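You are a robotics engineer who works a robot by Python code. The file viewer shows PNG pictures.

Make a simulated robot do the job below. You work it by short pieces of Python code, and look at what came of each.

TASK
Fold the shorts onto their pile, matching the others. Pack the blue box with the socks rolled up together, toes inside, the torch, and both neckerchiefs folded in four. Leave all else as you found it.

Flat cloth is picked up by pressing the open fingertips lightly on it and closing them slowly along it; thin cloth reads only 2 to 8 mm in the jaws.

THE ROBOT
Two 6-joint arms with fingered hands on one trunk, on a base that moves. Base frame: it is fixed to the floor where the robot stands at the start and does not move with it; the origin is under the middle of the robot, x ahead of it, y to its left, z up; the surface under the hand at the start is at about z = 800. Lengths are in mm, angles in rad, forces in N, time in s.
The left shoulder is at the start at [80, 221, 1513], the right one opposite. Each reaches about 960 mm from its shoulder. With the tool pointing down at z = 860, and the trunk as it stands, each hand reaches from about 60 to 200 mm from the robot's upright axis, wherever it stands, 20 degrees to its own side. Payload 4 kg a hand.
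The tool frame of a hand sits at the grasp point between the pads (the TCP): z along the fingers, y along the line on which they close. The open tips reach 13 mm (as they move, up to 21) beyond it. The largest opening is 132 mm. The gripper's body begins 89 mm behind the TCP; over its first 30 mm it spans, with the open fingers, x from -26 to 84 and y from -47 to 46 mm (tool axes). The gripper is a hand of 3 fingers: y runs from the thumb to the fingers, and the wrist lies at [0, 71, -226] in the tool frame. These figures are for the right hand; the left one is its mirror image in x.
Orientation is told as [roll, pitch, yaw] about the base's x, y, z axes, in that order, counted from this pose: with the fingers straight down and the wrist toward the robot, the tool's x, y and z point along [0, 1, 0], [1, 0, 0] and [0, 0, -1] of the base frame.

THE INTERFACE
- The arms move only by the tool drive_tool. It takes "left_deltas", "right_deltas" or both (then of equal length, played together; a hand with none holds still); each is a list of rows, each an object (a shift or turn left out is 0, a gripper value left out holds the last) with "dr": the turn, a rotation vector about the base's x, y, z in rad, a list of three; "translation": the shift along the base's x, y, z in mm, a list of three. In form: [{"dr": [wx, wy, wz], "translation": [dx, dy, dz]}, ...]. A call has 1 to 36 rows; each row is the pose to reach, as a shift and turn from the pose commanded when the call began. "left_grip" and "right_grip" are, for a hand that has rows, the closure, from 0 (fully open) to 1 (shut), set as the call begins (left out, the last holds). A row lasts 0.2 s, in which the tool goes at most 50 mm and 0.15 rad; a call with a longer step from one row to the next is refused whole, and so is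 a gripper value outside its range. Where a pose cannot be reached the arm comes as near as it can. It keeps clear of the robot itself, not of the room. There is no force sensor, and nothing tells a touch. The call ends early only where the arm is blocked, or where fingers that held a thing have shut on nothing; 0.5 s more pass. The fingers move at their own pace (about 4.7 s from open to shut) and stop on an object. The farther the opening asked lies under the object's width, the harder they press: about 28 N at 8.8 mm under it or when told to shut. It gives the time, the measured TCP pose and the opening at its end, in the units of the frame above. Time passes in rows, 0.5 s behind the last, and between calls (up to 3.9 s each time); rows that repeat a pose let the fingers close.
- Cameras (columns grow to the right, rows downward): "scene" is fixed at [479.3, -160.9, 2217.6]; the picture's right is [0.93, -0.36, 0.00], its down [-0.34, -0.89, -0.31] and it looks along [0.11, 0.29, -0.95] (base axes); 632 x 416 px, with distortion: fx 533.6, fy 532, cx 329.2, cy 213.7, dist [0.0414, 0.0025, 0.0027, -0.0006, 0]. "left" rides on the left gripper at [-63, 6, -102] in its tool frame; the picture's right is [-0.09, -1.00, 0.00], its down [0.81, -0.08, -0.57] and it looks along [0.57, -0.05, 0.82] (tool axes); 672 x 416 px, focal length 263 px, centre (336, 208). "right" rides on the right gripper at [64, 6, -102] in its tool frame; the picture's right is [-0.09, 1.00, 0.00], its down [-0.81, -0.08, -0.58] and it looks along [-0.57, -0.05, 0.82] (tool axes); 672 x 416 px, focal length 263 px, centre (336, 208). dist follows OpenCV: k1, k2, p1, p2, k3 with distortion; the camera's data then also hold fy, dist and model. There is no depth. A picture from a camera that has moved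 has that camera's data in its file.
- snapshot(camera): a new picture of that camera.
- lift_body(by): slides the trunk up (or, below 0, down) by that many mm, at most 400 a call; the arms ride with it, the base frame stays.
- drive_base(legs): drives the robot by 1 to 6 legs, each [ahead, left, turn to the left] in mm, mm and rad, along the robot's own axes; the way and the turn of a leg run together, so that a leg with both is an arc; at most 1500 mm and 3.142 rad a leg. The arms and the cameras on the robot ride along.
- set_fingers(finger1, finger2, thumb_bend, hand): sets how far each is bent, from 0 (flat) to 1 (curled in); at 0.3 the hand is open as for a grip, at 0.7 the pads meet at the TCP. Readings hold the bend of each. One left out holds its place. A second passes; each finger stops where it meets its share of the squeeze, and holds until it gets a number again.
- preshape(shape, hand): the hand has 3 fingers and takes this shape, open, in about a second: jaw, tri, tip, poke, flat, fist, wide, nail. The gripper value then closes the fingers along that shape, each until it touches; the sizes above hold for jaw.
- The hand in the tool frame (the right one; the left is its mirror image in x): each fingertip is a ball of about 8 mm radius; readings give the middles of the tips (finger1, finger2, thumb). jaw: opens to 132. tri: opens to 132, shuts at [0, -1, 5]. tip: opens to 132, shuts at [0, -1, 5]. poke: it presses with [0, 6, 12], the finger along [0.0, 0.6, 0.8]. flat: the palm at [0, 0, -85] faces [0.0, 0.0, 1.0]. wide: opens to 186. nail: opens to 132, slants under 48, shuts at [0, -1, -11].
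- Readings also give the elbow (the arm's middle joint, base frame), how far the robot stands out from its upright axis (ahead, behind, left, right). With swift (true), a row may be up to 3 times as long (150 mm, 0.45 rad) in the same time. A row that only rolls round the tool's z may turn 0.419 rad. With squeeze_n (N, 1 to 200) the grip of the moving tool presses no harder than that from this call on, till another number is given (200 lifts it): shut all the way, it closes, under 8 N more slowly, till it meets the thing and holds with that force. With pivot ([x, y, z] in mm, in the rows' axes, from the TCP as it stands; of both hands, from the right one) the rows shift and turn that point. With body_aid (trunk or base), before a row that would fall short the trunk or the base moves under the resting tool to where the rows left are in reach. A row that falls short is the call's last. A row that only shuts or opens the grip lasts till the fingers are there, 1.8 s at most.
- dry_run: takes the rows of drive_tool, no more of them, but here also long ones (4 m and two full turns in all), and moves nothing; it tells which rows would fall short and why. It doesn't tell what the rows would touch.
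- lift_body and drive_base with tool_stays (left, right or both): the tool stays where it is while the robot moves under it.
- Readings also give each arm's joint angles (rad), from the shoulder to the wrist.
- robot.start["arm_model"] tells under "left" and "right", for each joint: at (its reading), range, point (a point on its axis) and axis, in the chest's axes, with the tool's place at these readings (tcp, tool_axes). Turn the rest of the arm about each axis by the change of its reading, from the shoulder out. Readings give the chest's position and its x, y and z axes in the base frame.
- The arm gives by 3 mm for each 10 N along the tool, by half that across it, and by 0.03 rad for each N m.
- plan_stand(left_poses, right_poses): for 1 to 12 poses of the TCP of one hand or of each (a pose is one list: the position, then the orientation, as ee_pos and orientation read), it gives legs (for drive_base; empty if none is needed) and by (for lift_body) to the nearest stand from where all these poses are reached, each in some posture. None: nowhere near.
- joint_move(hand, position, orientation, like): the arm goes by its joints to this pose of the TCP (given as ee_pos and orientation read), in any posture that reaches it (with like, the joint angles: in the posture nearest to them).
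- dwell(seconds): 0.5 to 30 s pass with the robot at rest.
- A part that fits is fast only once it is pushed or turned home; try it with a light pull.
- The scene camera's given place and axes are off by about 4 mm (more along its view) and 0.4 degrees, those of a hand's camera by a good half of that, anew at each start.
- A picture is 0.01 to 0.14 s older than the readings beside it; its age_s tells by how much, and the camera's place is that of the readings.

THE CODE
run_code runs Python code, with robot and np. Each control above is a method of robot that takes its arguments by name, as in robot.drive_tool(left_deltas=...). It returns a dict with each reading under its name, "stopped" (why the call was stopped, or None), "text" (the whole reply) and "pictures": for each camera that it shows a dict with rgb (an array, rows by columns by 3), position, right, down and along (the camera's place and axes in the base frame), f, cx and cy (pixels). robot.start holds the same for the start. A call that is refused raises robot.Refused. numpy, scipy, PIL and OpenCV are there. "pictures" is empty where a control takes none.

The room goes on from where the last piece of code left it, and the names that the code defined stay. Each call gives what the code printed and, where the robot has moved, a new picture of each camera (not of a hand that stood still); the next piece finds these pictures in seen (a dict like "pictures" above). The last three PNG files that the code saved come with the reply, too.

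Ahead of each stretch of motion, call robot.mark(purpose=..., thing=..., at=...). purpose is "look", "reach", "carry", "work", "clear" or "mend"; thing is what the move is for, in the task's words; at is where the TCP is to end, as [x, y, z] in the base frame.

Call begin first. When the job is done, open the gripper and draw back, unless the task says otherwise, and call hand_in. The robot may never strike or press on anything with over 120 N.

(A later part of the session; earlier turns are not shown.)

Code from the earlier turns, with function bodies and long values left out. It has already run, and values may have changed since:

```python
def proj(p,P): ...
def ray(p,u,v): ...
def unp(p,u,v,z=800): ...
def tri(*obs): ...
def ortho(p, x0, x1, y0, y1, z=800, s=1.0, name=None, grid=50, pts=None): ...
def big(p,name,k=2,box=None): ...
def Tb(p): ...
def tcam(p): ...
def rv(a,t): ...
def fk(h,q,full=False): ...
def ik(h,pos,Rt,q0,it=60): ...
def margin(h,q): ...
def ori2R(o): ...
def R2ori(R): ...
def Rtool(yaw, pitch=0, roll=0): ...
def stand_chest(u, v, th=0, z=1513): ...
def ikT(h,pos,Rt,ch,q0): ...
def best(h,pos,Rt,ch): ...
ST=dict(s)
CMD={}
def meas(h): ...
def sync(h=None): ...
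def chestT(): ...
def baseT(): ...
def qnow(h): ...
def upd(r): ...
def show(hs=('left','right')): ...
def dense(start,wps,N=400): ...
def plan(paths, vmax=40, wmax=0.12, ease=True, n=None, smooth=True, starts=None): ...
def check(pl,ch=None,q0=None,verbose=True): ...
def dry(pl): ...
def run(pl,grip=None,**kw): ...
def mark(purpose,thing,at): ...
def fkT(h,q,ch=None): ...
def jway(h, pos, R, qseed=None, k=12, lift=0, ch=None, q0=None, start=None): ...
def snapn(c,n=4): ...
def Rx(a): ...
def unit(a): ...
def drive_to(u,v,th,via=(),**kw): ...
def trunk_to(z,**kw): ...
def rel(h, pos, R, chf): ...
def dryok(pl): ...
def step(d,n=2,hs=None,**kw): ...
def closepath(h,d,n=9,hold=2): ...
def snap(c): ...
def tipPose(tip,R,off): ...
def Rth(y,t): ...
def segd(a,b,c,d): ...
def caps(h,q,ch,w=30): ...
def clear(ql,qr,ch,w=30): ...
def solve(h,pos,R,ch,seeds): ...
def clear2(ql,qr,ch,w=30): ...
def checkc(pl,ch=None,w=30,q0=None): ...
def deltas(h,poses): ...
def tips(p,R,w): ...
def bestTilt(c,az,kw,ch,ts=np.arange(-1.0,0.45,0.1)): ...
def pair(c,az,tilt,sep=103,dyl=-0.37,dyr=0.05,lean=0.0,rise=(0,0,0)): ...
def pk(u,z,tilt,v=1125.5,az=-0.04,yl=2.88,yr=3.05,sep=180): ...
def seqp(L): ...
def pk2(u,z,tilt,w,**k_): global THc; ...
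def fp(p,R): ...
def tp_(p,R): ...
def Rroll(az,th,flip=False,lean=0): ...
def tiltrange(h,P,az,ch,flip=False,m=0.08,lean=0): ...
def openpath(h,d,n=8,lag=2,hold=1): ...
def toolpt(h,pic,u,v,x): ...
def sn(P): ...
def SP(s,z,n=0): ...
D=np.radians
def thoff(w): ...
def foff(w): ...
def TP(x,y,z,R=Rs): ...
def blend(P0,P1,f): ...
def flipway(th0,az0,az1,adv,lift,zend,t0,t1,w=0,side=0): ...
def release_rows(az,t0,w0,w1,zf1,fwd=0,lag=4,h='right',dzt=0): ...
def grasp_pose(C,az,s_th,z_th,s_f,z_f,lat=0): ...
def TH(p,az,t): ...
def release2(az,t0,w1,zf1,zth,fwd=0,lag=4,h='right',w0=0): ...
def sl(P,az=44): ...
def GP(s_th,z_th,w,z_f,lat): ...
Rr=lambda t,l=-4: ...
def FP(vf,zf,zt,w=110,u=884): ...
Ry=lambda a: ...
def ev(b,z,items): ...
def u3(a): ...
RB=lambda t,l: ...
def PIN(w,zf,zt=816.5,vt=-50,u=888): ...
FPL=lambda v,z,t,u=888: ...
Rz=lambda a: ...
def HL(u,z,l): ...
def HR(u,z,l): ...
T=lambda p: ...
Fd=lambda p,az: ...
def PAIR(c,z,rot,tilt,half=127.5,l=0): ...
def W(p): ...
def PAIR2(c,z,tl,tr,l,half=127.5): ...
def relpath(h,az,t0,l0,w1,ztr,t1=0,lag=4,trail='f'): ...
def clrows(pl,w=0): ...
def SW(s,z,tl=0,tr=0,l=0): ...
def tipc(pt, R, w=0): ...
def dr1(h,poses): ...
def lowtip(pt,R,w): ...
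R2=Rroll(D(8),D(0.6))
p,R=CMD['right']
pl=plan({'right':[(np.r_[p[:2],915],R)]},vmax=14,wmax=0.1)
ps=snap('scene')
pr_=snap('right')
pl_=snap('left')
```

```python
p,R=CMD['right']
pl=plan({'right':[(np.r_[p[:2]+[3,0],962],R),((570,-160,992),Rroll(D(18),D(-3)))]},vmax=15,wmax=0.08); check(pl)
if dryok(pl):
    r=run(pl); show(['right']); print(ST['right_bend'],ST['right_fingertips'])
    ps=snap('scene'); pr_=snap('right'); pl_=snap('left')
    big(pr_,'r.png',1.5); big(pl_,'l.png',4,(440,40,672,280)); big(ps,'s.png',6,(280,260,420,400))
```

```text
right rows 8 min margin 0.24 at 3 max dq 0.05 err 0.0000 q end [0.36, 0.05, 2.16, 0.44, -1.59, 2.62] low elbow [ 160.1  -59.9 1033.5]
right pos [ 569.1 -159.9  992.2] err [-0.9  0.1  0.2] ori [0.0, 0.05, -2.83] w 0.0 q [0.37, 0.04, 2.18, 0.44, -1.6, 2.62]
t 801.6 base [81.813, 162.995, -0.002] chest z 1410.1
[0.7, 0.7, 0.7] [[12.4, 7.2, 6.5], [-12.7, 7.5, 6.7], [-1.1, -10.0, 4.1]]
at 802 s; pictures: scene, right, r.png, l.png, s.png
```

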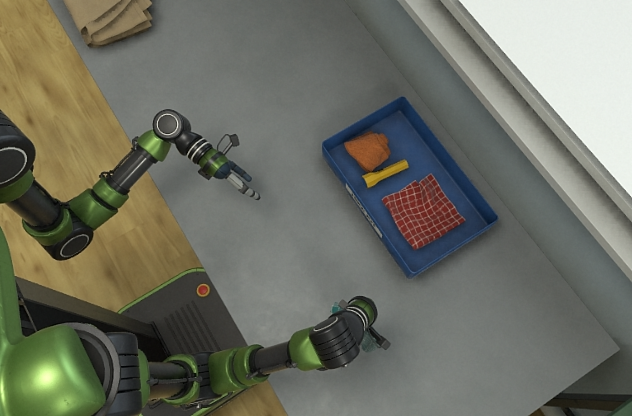

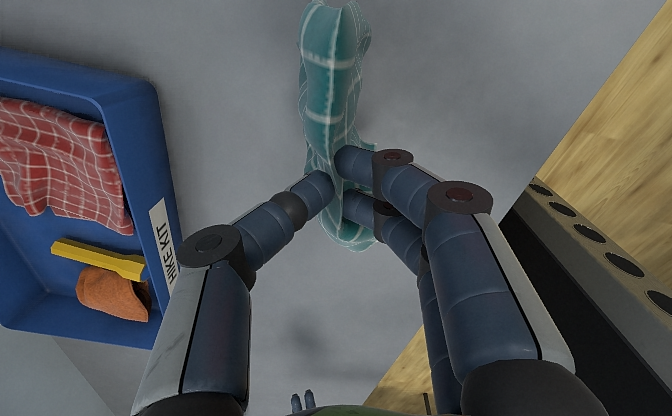

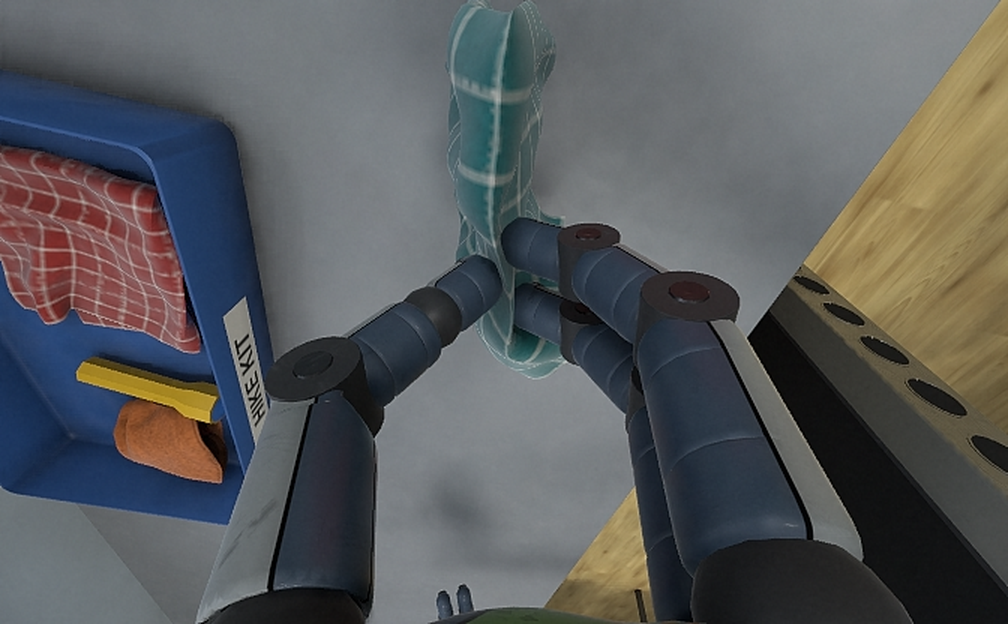

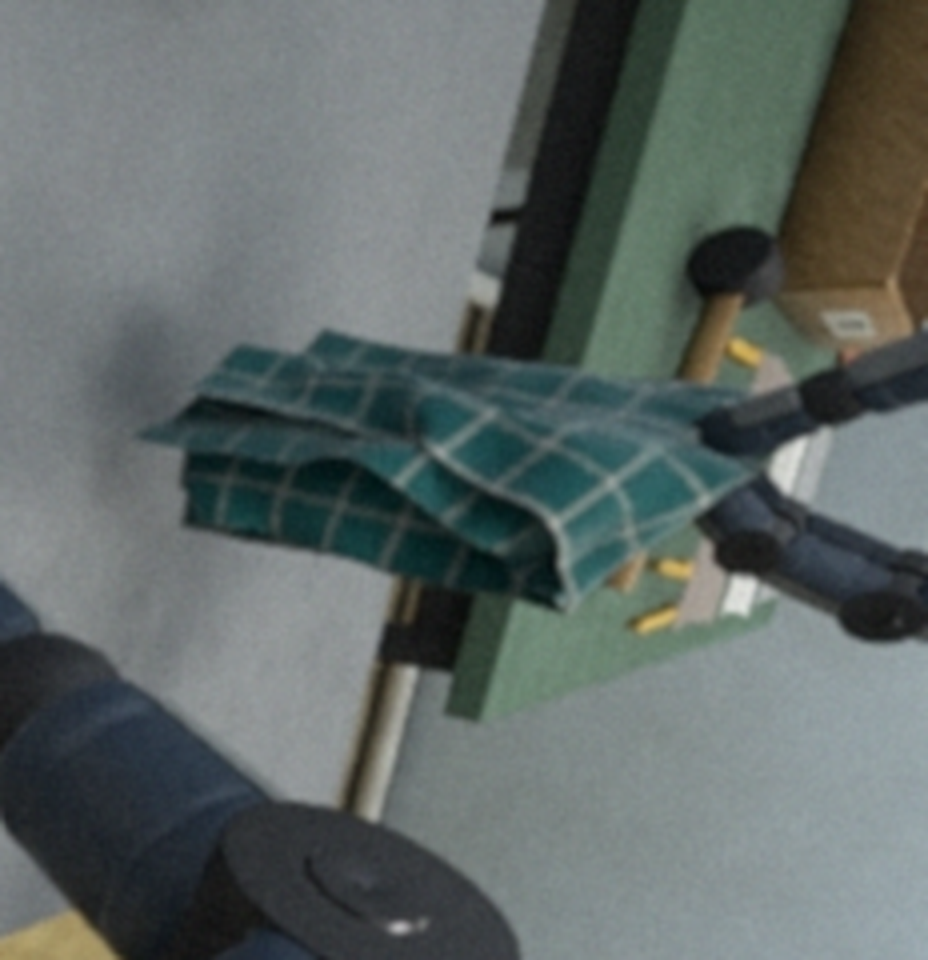

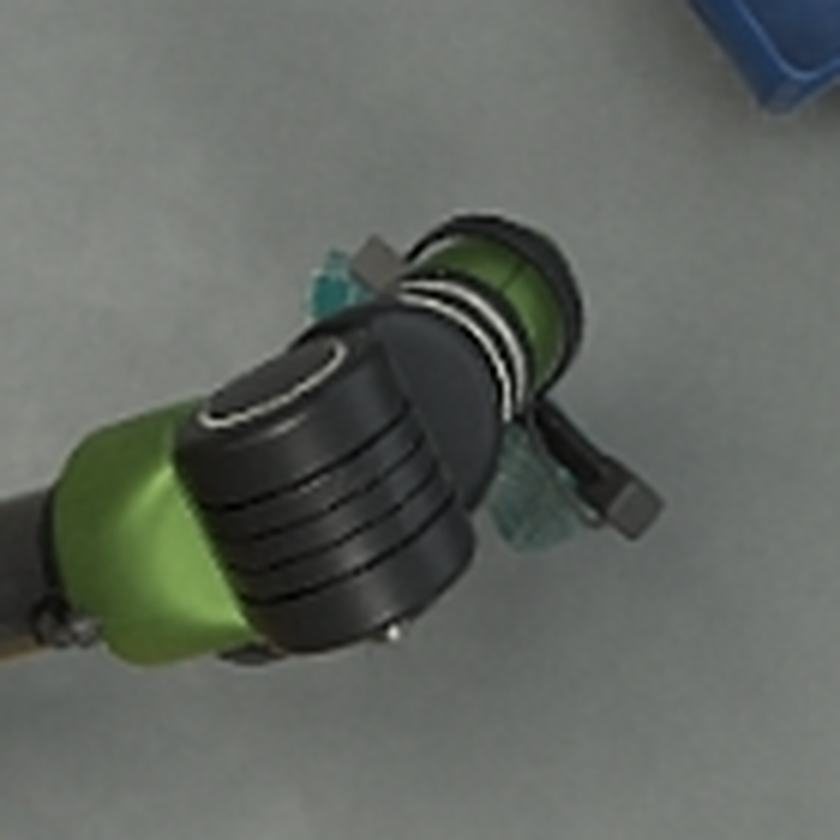

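```python
p,R=meas('right'); nrm=u3(18); side=u3(108)
def onplane(pic,x,y,off=0):
    d=ray(pic,x,y); o=np.array(pic['position']) 
    if isinstance(d,tuple): o,d=d
    t=((p+nrm*off-o)@nrm)/(d@nrm); q=o+t*d; return np.array([(q-p)@side,q[2]-p[2]])
for nm,a,b in(('ridge end open',(440+565/4,40+560/4),(345,247)),):
    print(nm,tri((pl_,*a),(pr_,*b)))
sp=lambda x,y:(280+x/6,260+y/6)
print('open end scene',tri((pl_,440+568/4,40+605/4),(ps,*sp(322,305))))
print('fold end',tri((pr_,322,5),(ps,*sp(565,500))))
for nm,(x,y) in dict(c1=(140,435),c2=(185,522),c3=(197,385),c4=(238,348),c5=(322,332)).items():
    o=np.array(pl_['position']); d=ray(pl_,440+x/4,40+y/4); d=d[1] if isinstance(d,tuple) else d
    print(nm,[ (round(float(s)),round(float((o+d*((p+side*s-o)@side)/(d@side))[2]-p[2]))) for s in(70,40,0,-40,-70)])
ortho(ps,740,1080,-160,340,z=806,s=2,name='o.png',grid=50)
```

```text
ridge end open (array([ 544.7, -105. ,  967.1]), [5.603285101843345, 10.601388740955695])
open end scene (array([ 530.9, -113.8,  971.4]), [5.914697507556454, 3.135669094630492])
fold end (array([ 589.7, -225.5,  908.4]), [12.681217710793714, 2.7485355661281603])
c1 [(70, -154), (40, -169), (0, -189), (-40, -209), (-70, -224)]
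c2 [(70, -135), (40, -149), (0, -167), (-40, -185), (-70, -199)]
c3 [(70, -134), (40, -147), (0, -165), (-40, -183), (-70, -197)]
c4 [(70, -121), (40, -133), (0, -150), (-40, -167), (-70, -180)]
c5 [(70, -95), (40, -106), (0, -120), (-40, -134), (-70, -145)]
at 802 s; pictures: o.png
```

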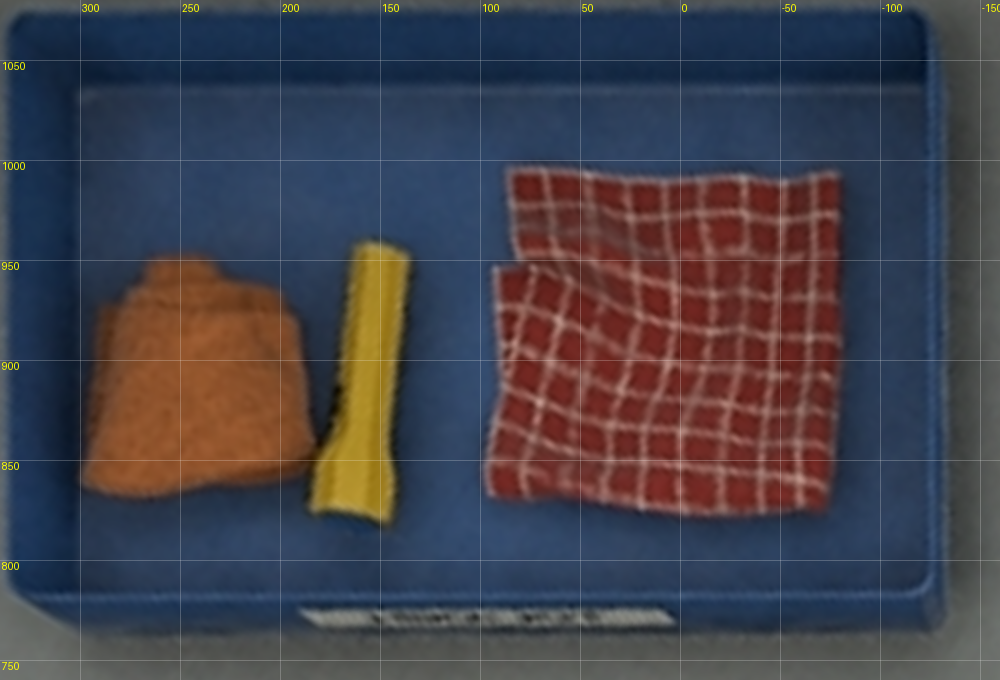

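```python
BB=(194,110,0); chB=stand_chest(*BB,1410); b0=baseT(); sh=np.r_[np.array(BB[:2])-b0[:2],0]
st={h:(CMD[h][0]+sh,CMD[h][1]) for h in CMD}
def CARRY(U=900): return [((785,-268,985),Rroll(D(55),D(0),lean=D(-2))),((U-15,-280,966),Rroll(D(88),D(6),lean=D(-2))),((U,-205,940),Rroll(D(90),D(20))),((U,-135,918),Rroll(D(90),D(27))),((U,-72,888),Rroll(D(90),D(27)))]
LAY=[((900,-20,860),Rroll(D(90),D(22))),((900,15,840),Rroll(D(90),D(10)))]
pl=plan({'right':CARRY()+LAY},vmax=24,wmax=0.1,starts=st)
check(pl,ch=chB); checkc({'right':pl['right'],'left':[st['left']]*len(pl['right'])},ch=chB)
```

```text
right rows 29 min margin 0.14 at 12 max dq 0.12 err 0.0001 q end [-0.15, 0.85, 0.49, 0.54, -1.3, 1.58] low elbow [ 336.4 -134.  1038.7]
clear (218, 'th1', 'fore', 25)
at 802 s; pictures: none, as the robot has not moved
```

```python
mark('carry','teal neckerchief',(900,15,840))
r=drive_to(*BB); show()
pl=plan({'right':CARRY()},vmax=24,wmax=0.1); check(pl)
if dryok(pl):
    r=run(pl); show(['right']); print(ST['right_fingertips'])
    ps=snap('scene'); pr_=snap('right'); pl_=snap('left')
    big(pr_,'r.png',1.5); ortho(ps,700,1100,-300,200,z=870,s=2,name='o.png',grid=50); big(pl_,'l.png',3,(380,0,672,220))
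```

```text
left pos [637.9 216.8 951.2] err [0. 0. 0.] ori [-0.39, 0.61, 1.57] w 66.0 q [0.23, -0.25, 2.06, 1.35, -1.55, 1.5]
right pos [ 678.6 -212.6  993.7] err [0. 0. 0.] ori [0.0, 0.05, -2.83] w 0.0 q [0.37, 0.04, 2.18, 0.44, -1.59, 2.62]
t 803.7 base [195.261, 108.062, 0.004] chest z 1410.2
right rows 24 min margin 0.16 at 12 max dq 0.13 err 0.0001 q end [-0.13, 0.8, 0.72, 0.23, -1.49, 1.68] low elbow [ 331.5 -136.8 1039.6]
right pos [900.8 -71.9 887.5] err [ 0.8  0.1 -0.5] ori [0.0, -0.47, -1.57] w 0.0 q [-0.13, 0.76, 0.79, 0.22, -1.52, 1.69]
t 809.1 base [195.261, 108.062, 0.004] chest z 1410.1
[[12.4, 5.1, 4.7], [-12.3, 6.1, 6.0], [0.3, -9.6, 4.1]]
at 809 s; pictures: scene, right, left, r.png, o.png, l.png
```

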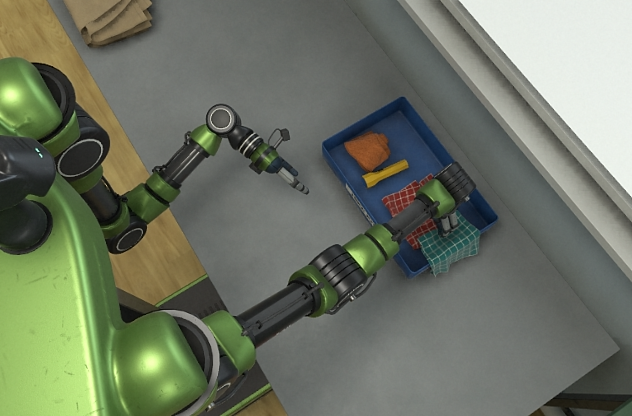

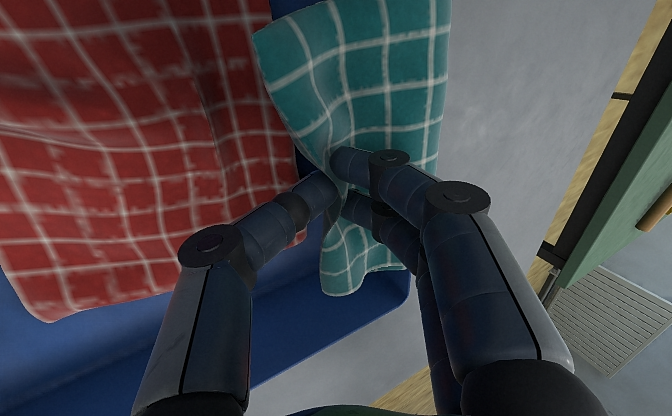

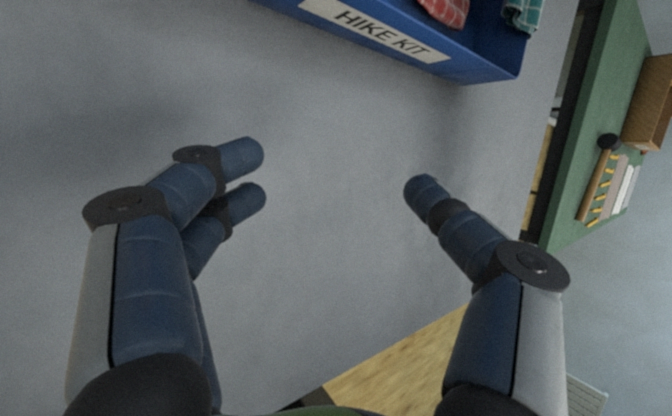

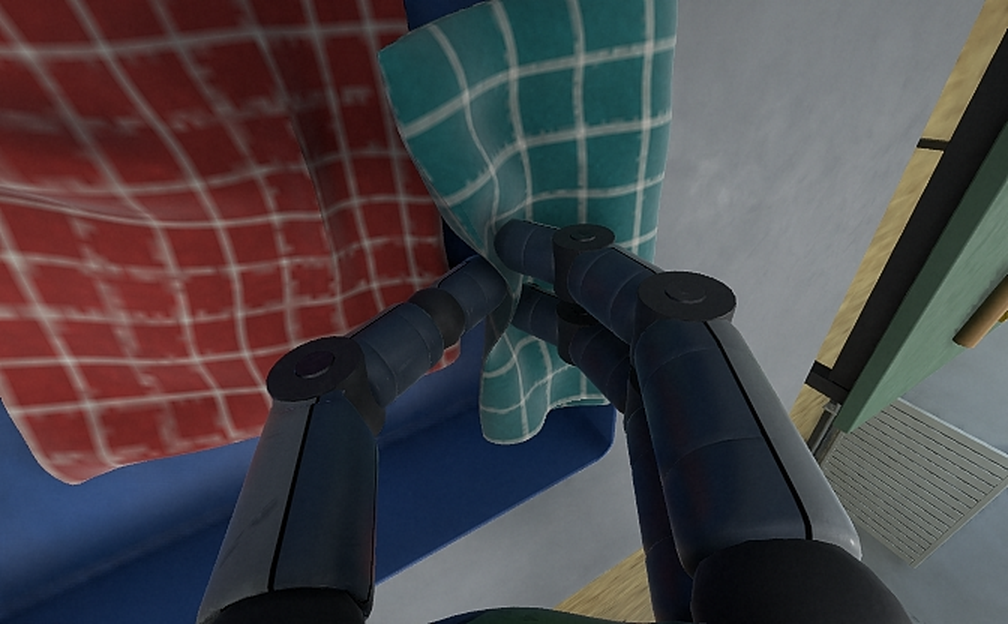

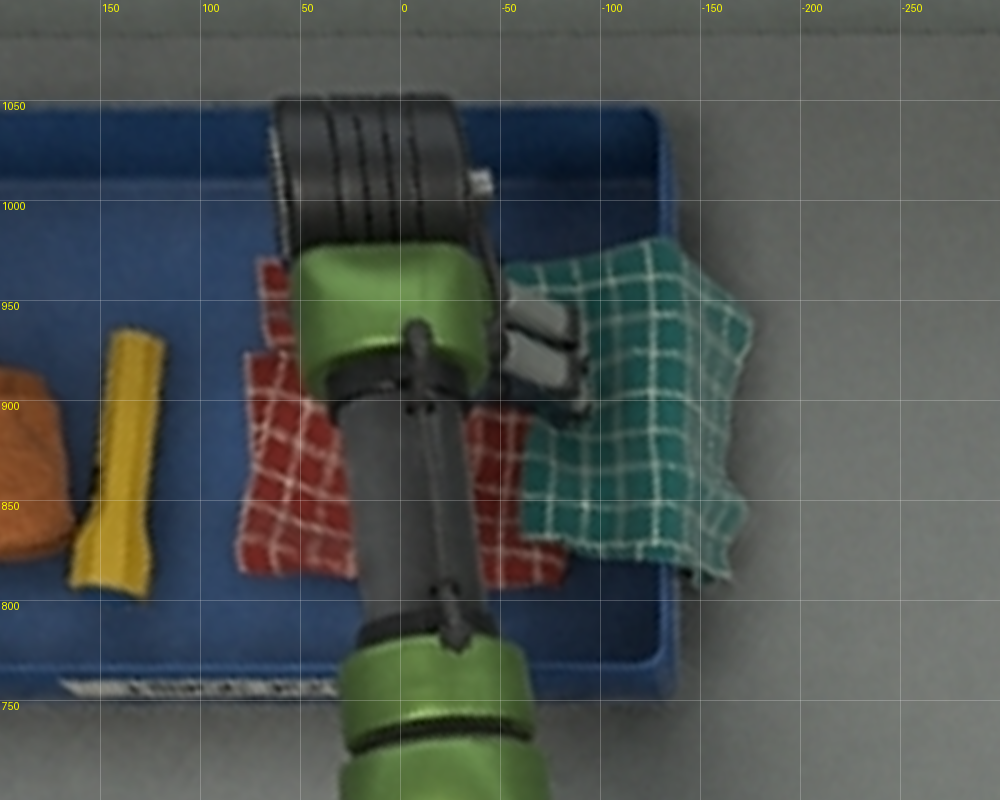

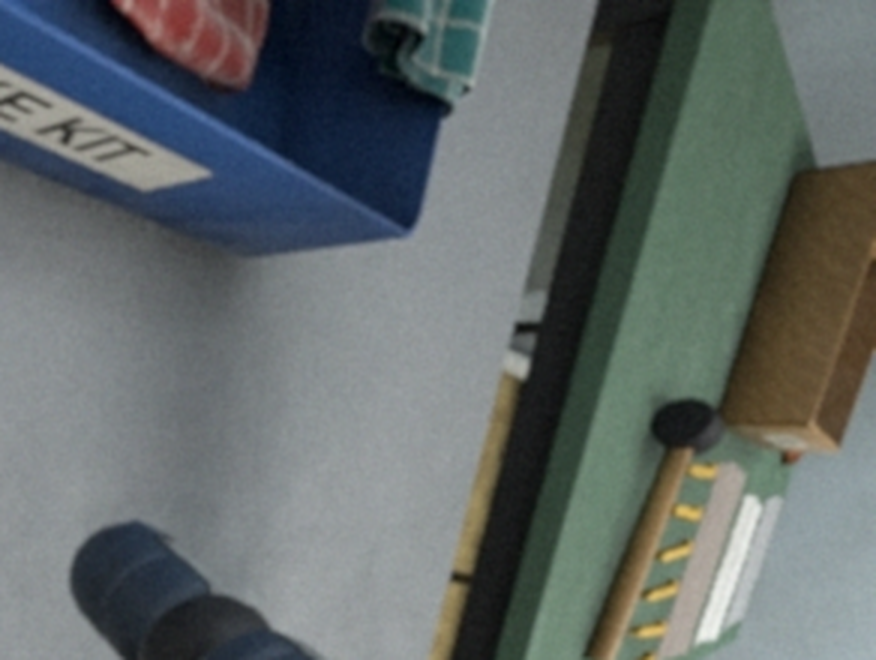

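```python
LAY=[((901,-20,880),Rroll(D(90),D(27))),((902,16,870),Rroll(D(90),D(24))),((902,34,854),Rroll(D(90),D(17))),((902,40,843),Rroll(D(90),D(11)))]
pl=plan({'right':LAY},vmax=13,wmax=0.07); check(pl)
if dryok(pl):
    mark('carry','teal neckerchief',LAY[-1][0])
    r=run(pl); show(['right']); print(ST['right_fingertips'])
    ps=snap('scene'); pr_=snap('right'); pl_=snap('left')
    big(pr_,'r.png',1.5); ortho(ps,700,1100,-250,250,z=820,s=2,name='o.png',grid=50); big(pl_,'l.png',3,(380,0,672,120))
```

```text
right rows 12 min margin 0.16 at 11 max dq 0.13 err 0.0064 q end [-0.2, 1.0, 0.2, 0.55, -1.15, 1.55] low elbow [ 563.2  -73.4 1174.2]
right pos [904.1  40.6 841.2] err [ 2.1  0.6 -1.8] ori [-0.0, -0.2, -1.57] w 0.0 q [-0.2, 0.98, 0.23, 0.54, -1.16, 1.57]
t 812.7 base [195.261, 108.062, 0.004] chest z 1410.4
[[12.4, 5.1, 4.7], [-12.3, 6.1, 6.0], [0.3, -9.6, 4.1]]
at 813 s; pictures: scene, right, r.png, o.png, l.png
```

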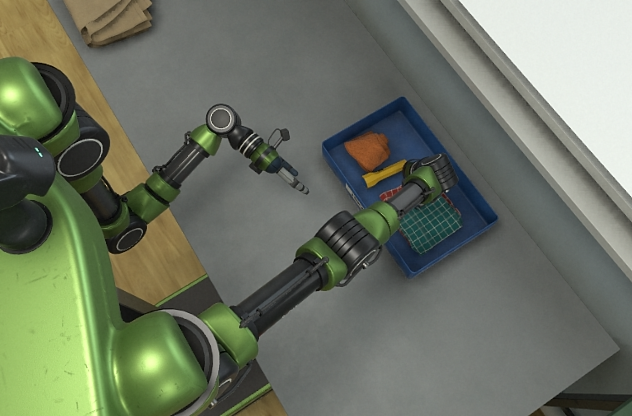

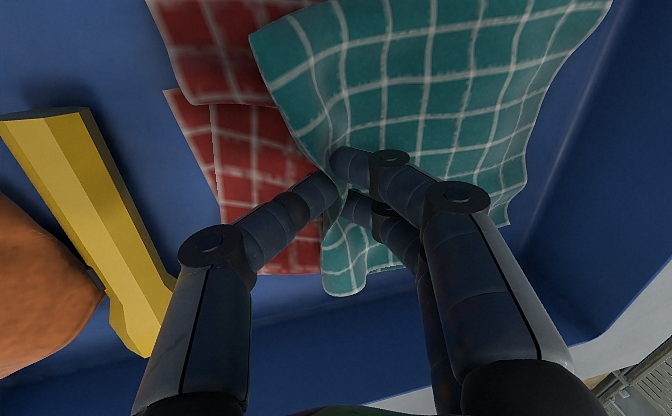

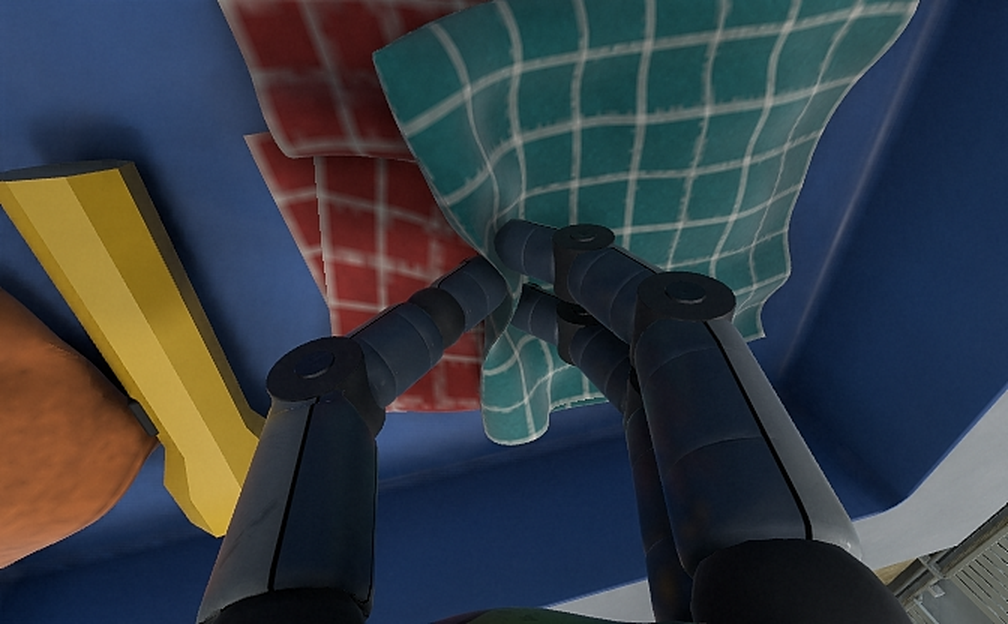

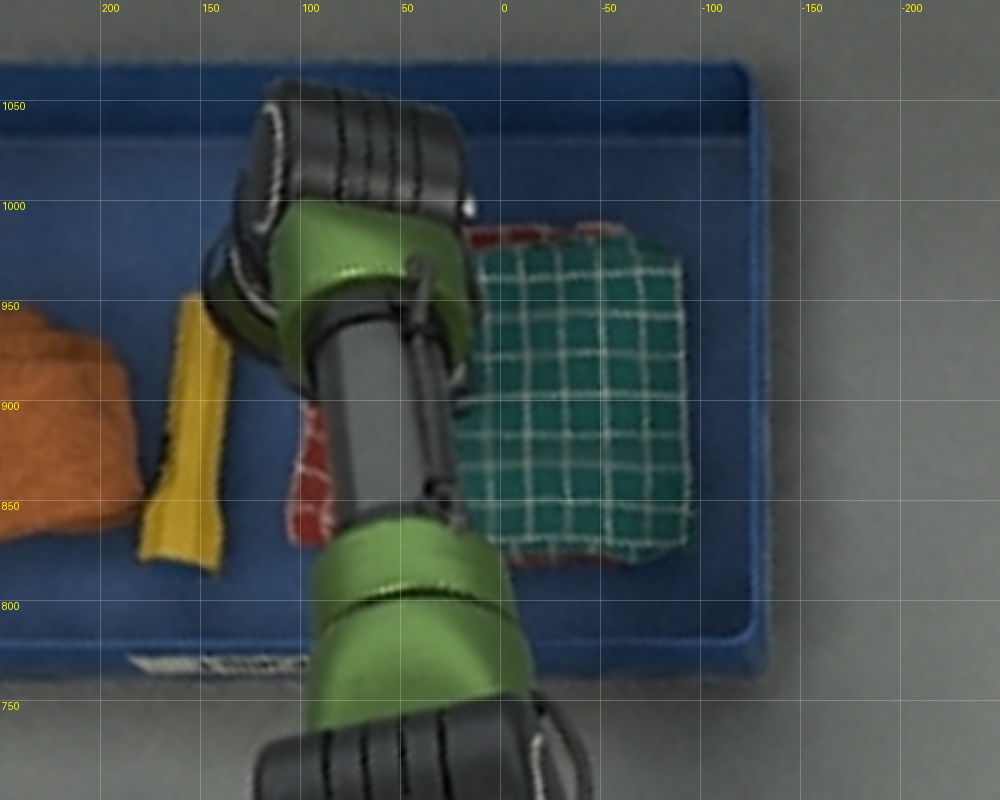

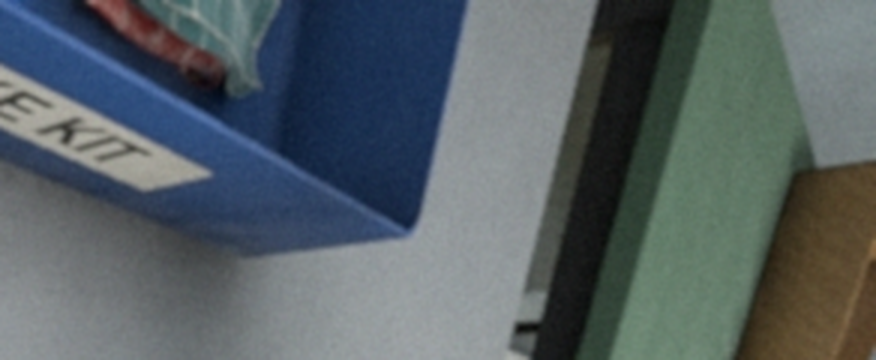

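```python
mark('clear','teal neckerchief',(860,40,960))
r=upd(robot.set_fingers(finger1=0.69,finger2=0.69,thumb_bend=0.48,hand='right')); show(['right']); print(ST['right_fingertips'])
ps=snap('scene'); pr_=snap('right')
big(pr_,'r.png',1.5)
```

```text
right pos [904.1  40.5 841.3] err [ 2.1  0.5 -1.7] ori [-0.0, -0.2, -1.57] w 40.8 q [-0.2, 0.98, 0.23, 0.54, -1.16, 1.57]
t 813.9 base [195.261, 108.062, 0.004] chest z 1410.4
[[11.6, 9.1, 5.6], [-12.4, 9.0, 5.6], [-0.3, -44.6, 3.3]]
at 814 s; pictures: scene, right, r.png
```

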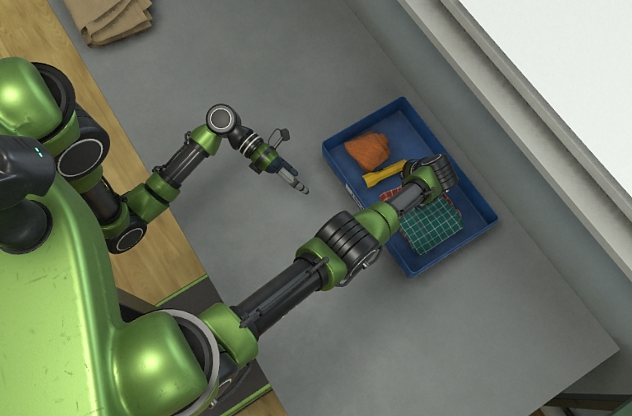

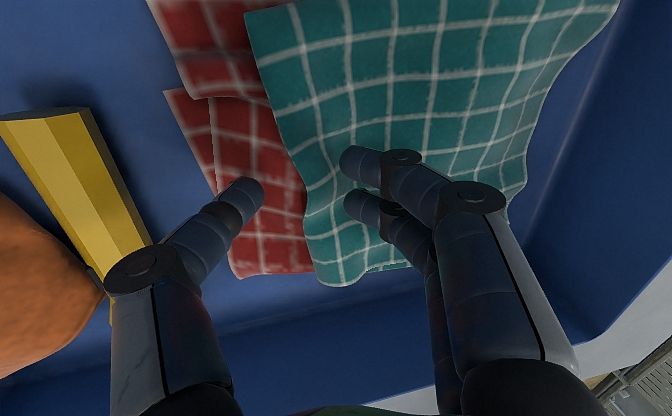

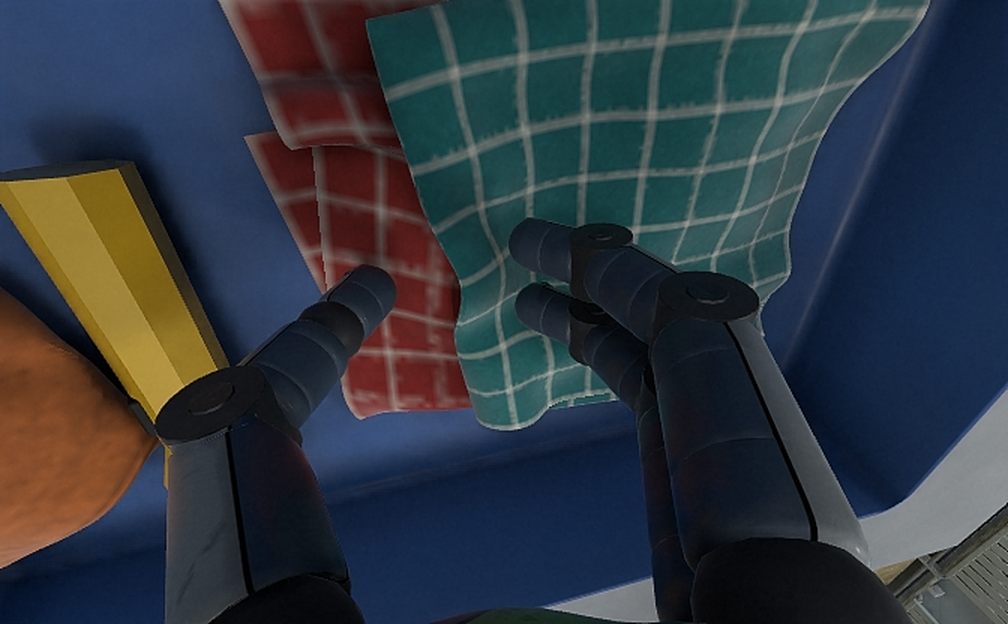

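```python
p,R=CMD['right']
pl=plan({'right':[((899,41,875),R),((890,20,935),Rroll(D(90),D(4),lean=D(-4)))]},vmax=25,wmax=0.08); check(pl)
if dryok(pl):
    r=run(pl); show(['right'])
    ps=snap('scene'); pr_=snap('right'); pl_=snap('left')
    big(pr_,'r.png',1.8); ortho(pr_,760,1040,-140,320,z=822,s=2.4,name='o.png',grid=50); big(pl_,'l.png',3,(380,0,672,120))
```

```text
right rows 6 min margin 0.34 at 0 max dq 0.20 err 0.0001 q end [-0.13, 0.67, 1.08, 0.61, -1.59, 1.73] low elbow [ 533.7  -79.  1141.2]
right pos [891.1  20.3 933.9] err [ 1.1  0.3 -1.1] ori [0.07, -0.07, -1.57] w 41.0 q [-0.13, 0.66, 1.1, 0.61, -1.6, 1.74]
t 815.7 base [195.261, 108.062, 0.004] chest z 1409.9
at 816 s; pictures: scene, right, r.png, o.png, l.png
```

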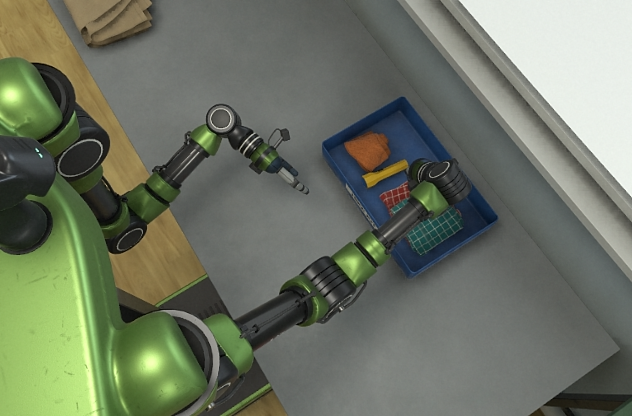

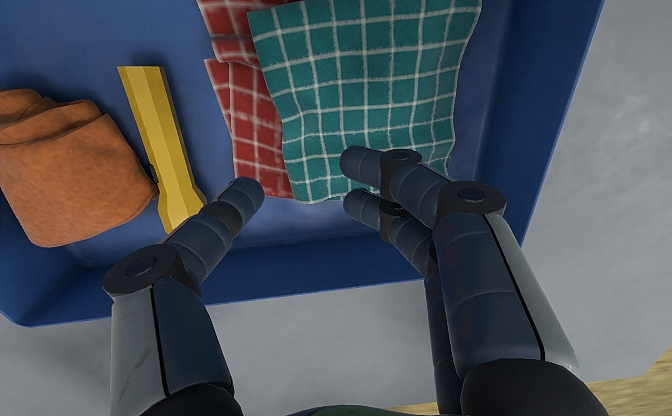

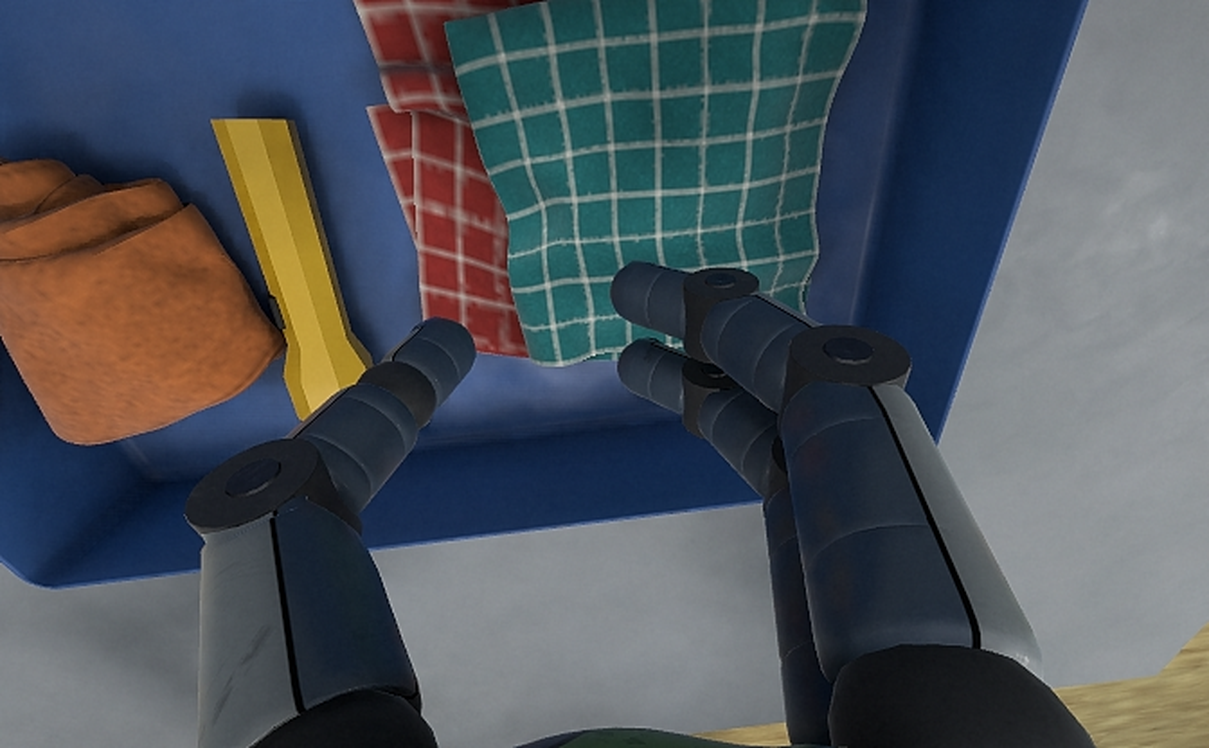

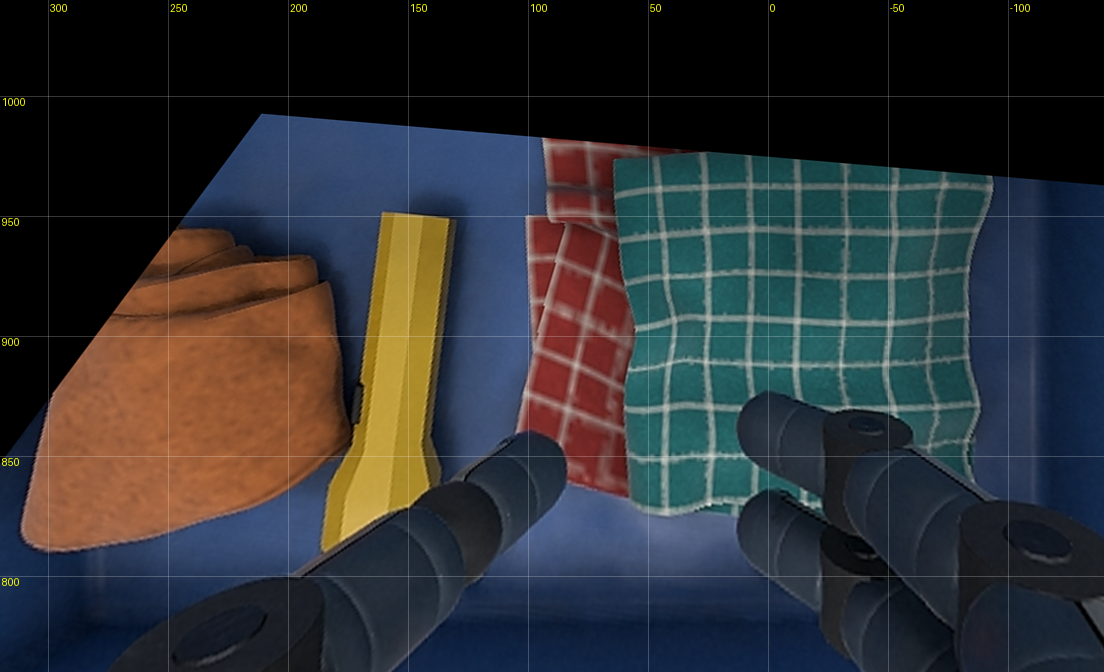

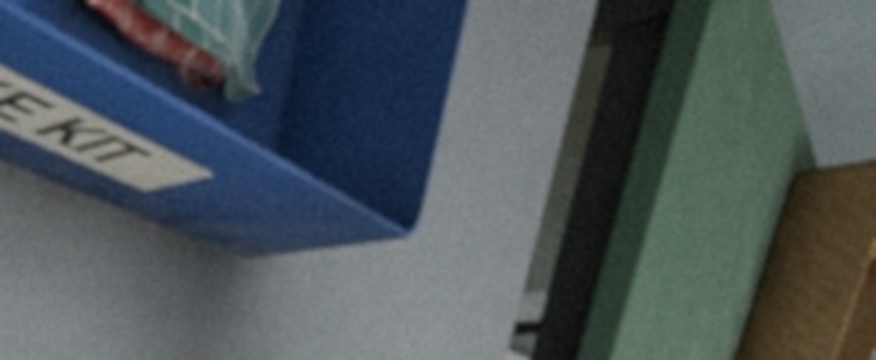

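```python
pL,RL=CMD['left']
pl=plan({'right':[((820,-60,955),Rroll(D(82),D(-2),lean=D(-10))),((660,-210,960),Rroll(D(60),D(-10),lean=D(-12)))],'left':[(pL+[-15,10,0],RL),(pL+[-45,30,0],RL)]},vmax=35,wmax=0.1); check(pl); print(min(clrows(pl,132)))
if dryok(pl):
    mark('clear','blue box',pl['right'][-1][0])
    r=run(pl,grip={'right':0,'left':0}); show()
    ps=snap('scene'); big(ps,'s.png',2); ortho(ps,730,1100,-170,350,z=815,s=2.2,name='o.png',grid=50)
    p0=tcam(robot.start['pictures']['scene']); big(p0,'s0.png',2)
```

```text
right rows 11 min margin 0.28 at 10 max dq 0.17 err 0.0001 q end [0.52, -0.05, 2.12, 0.88, -1.73, 1.82] low elbow [ 289.  -122.4 1033.8]
left rows 11 min margin 0.31 at 10 max dq 0.02 err 0.0002 q end [0.38, -0.34, 2.13, 1.38, -1.7, 1.45] low elbow [ 218.4  315.8 1037.3]
193
left pos [593.5 247.3 950.8] err [ 0.6  0.5 -0.4] ori [-0.39, 0.61, 1.57] w 130.7 q [0.39, -0.34, 2.13, 1.38, -1.7, 1.44]
right pos [ 661.  -210.2  959.5] err [ 1.  -0.2 -0.5] ori [0.21, 0.17, -2.09] w 132.0 q [0.52, -0.05, 2.13, 0.88, -1.74, 1.82]
t 819.1 base [195.261, 108.062, 0.004] chest z 1409.9
at 819 s; pictures: scene, right, left, s.png, o.png, s0.png
```

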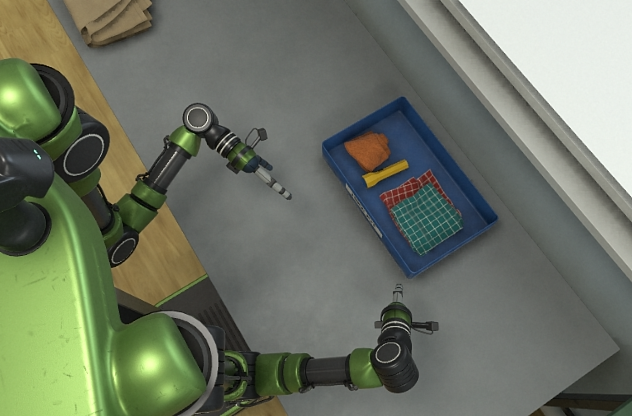

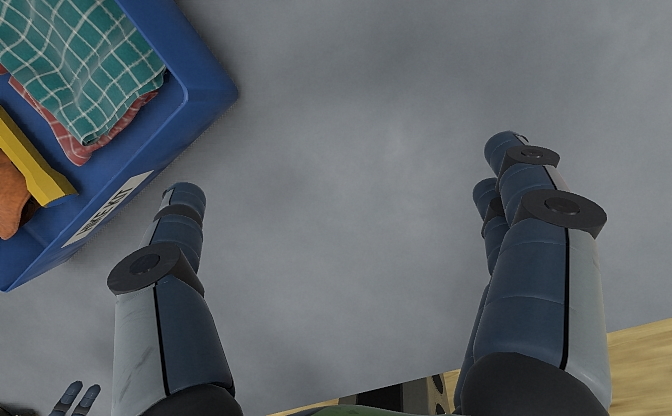

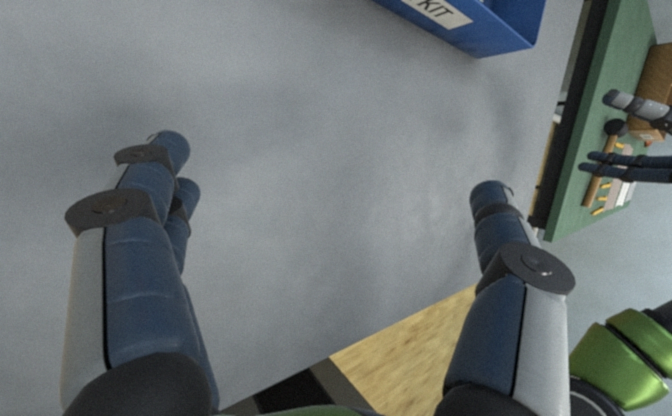

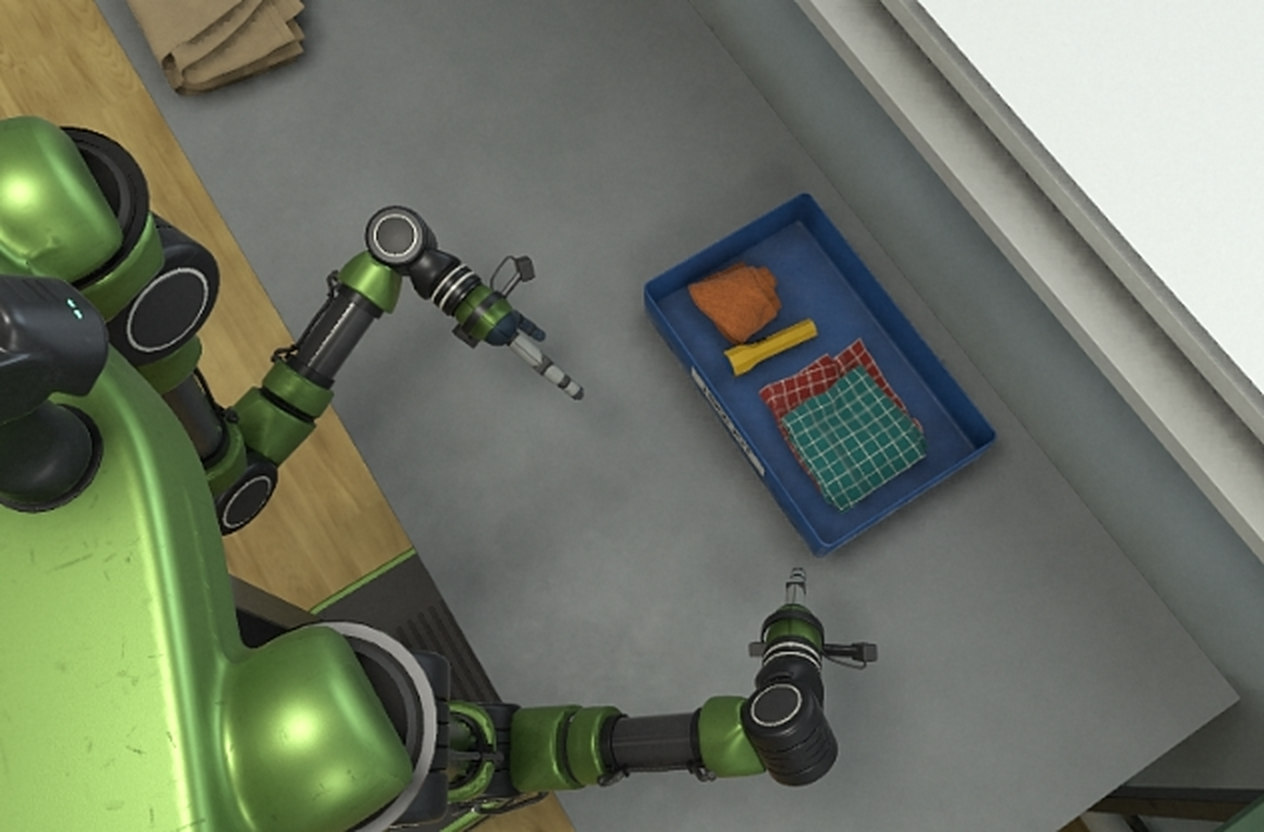

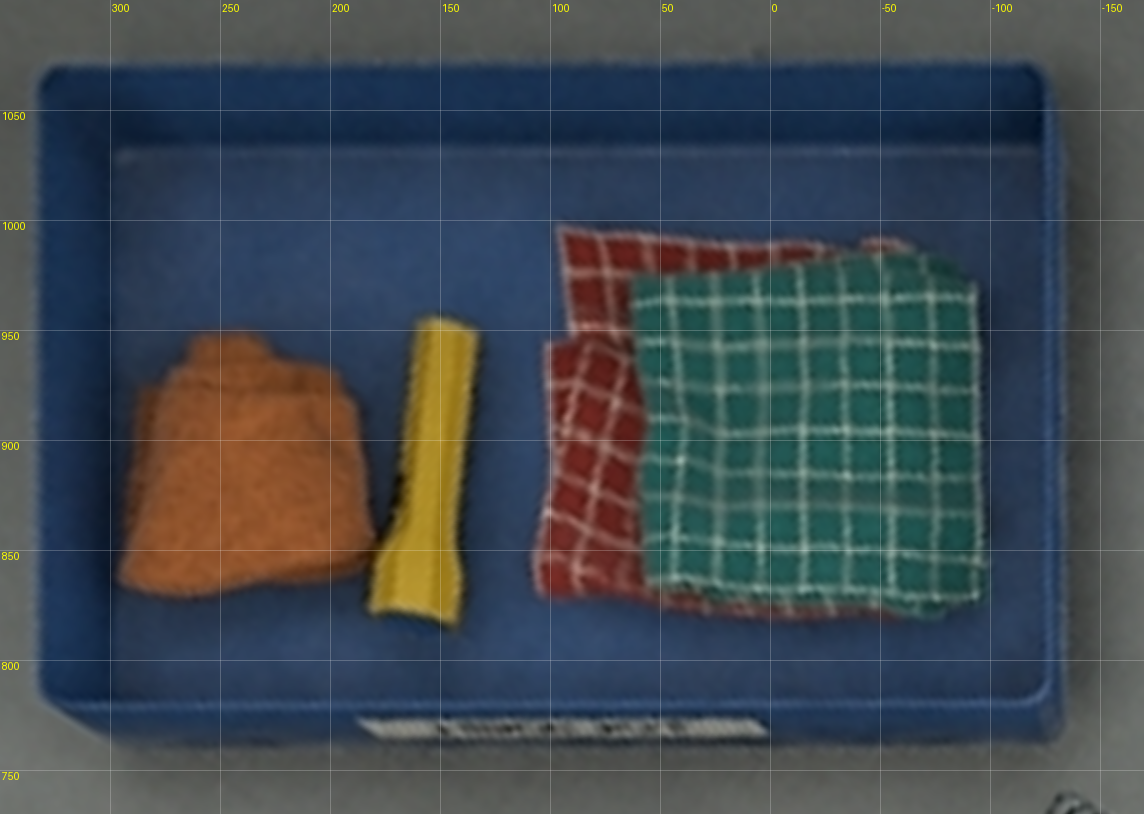

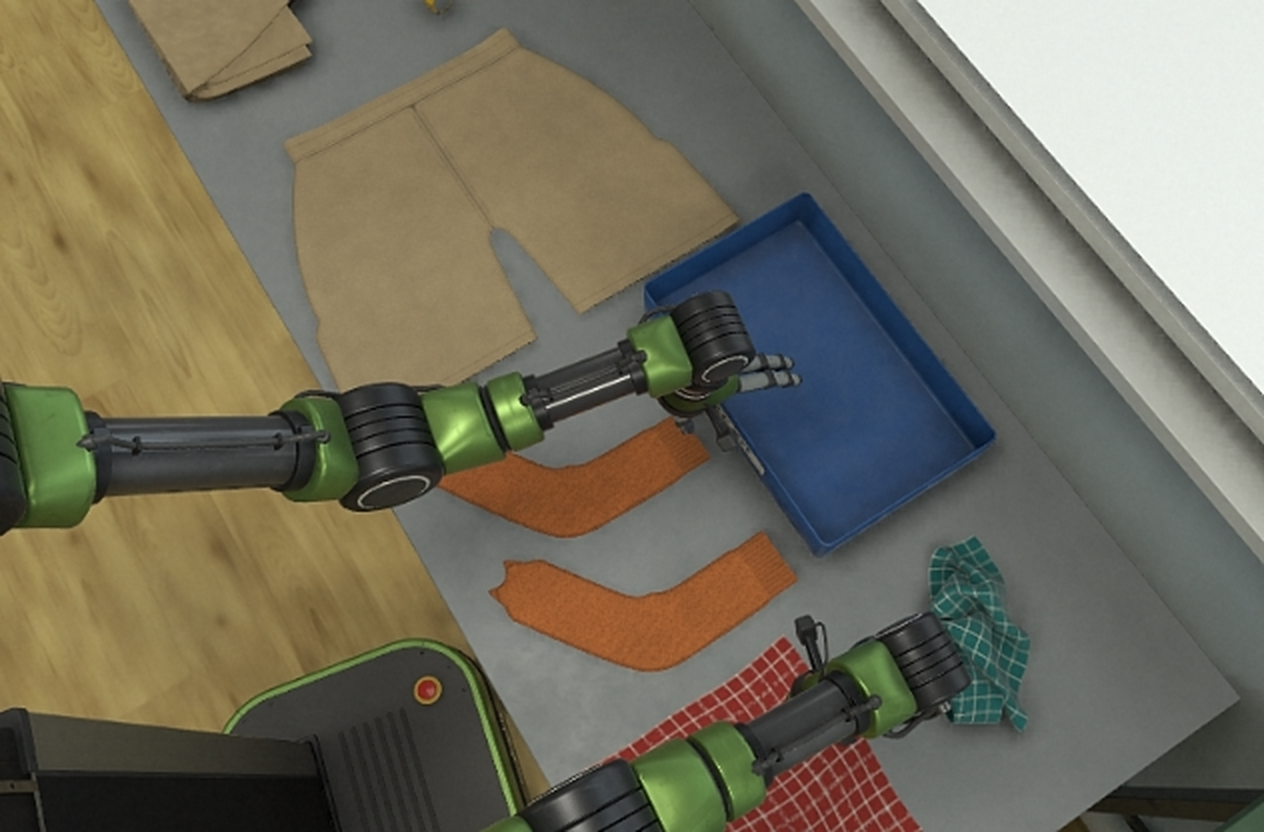

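Request:
hand_in()

```text
Handed in.
```

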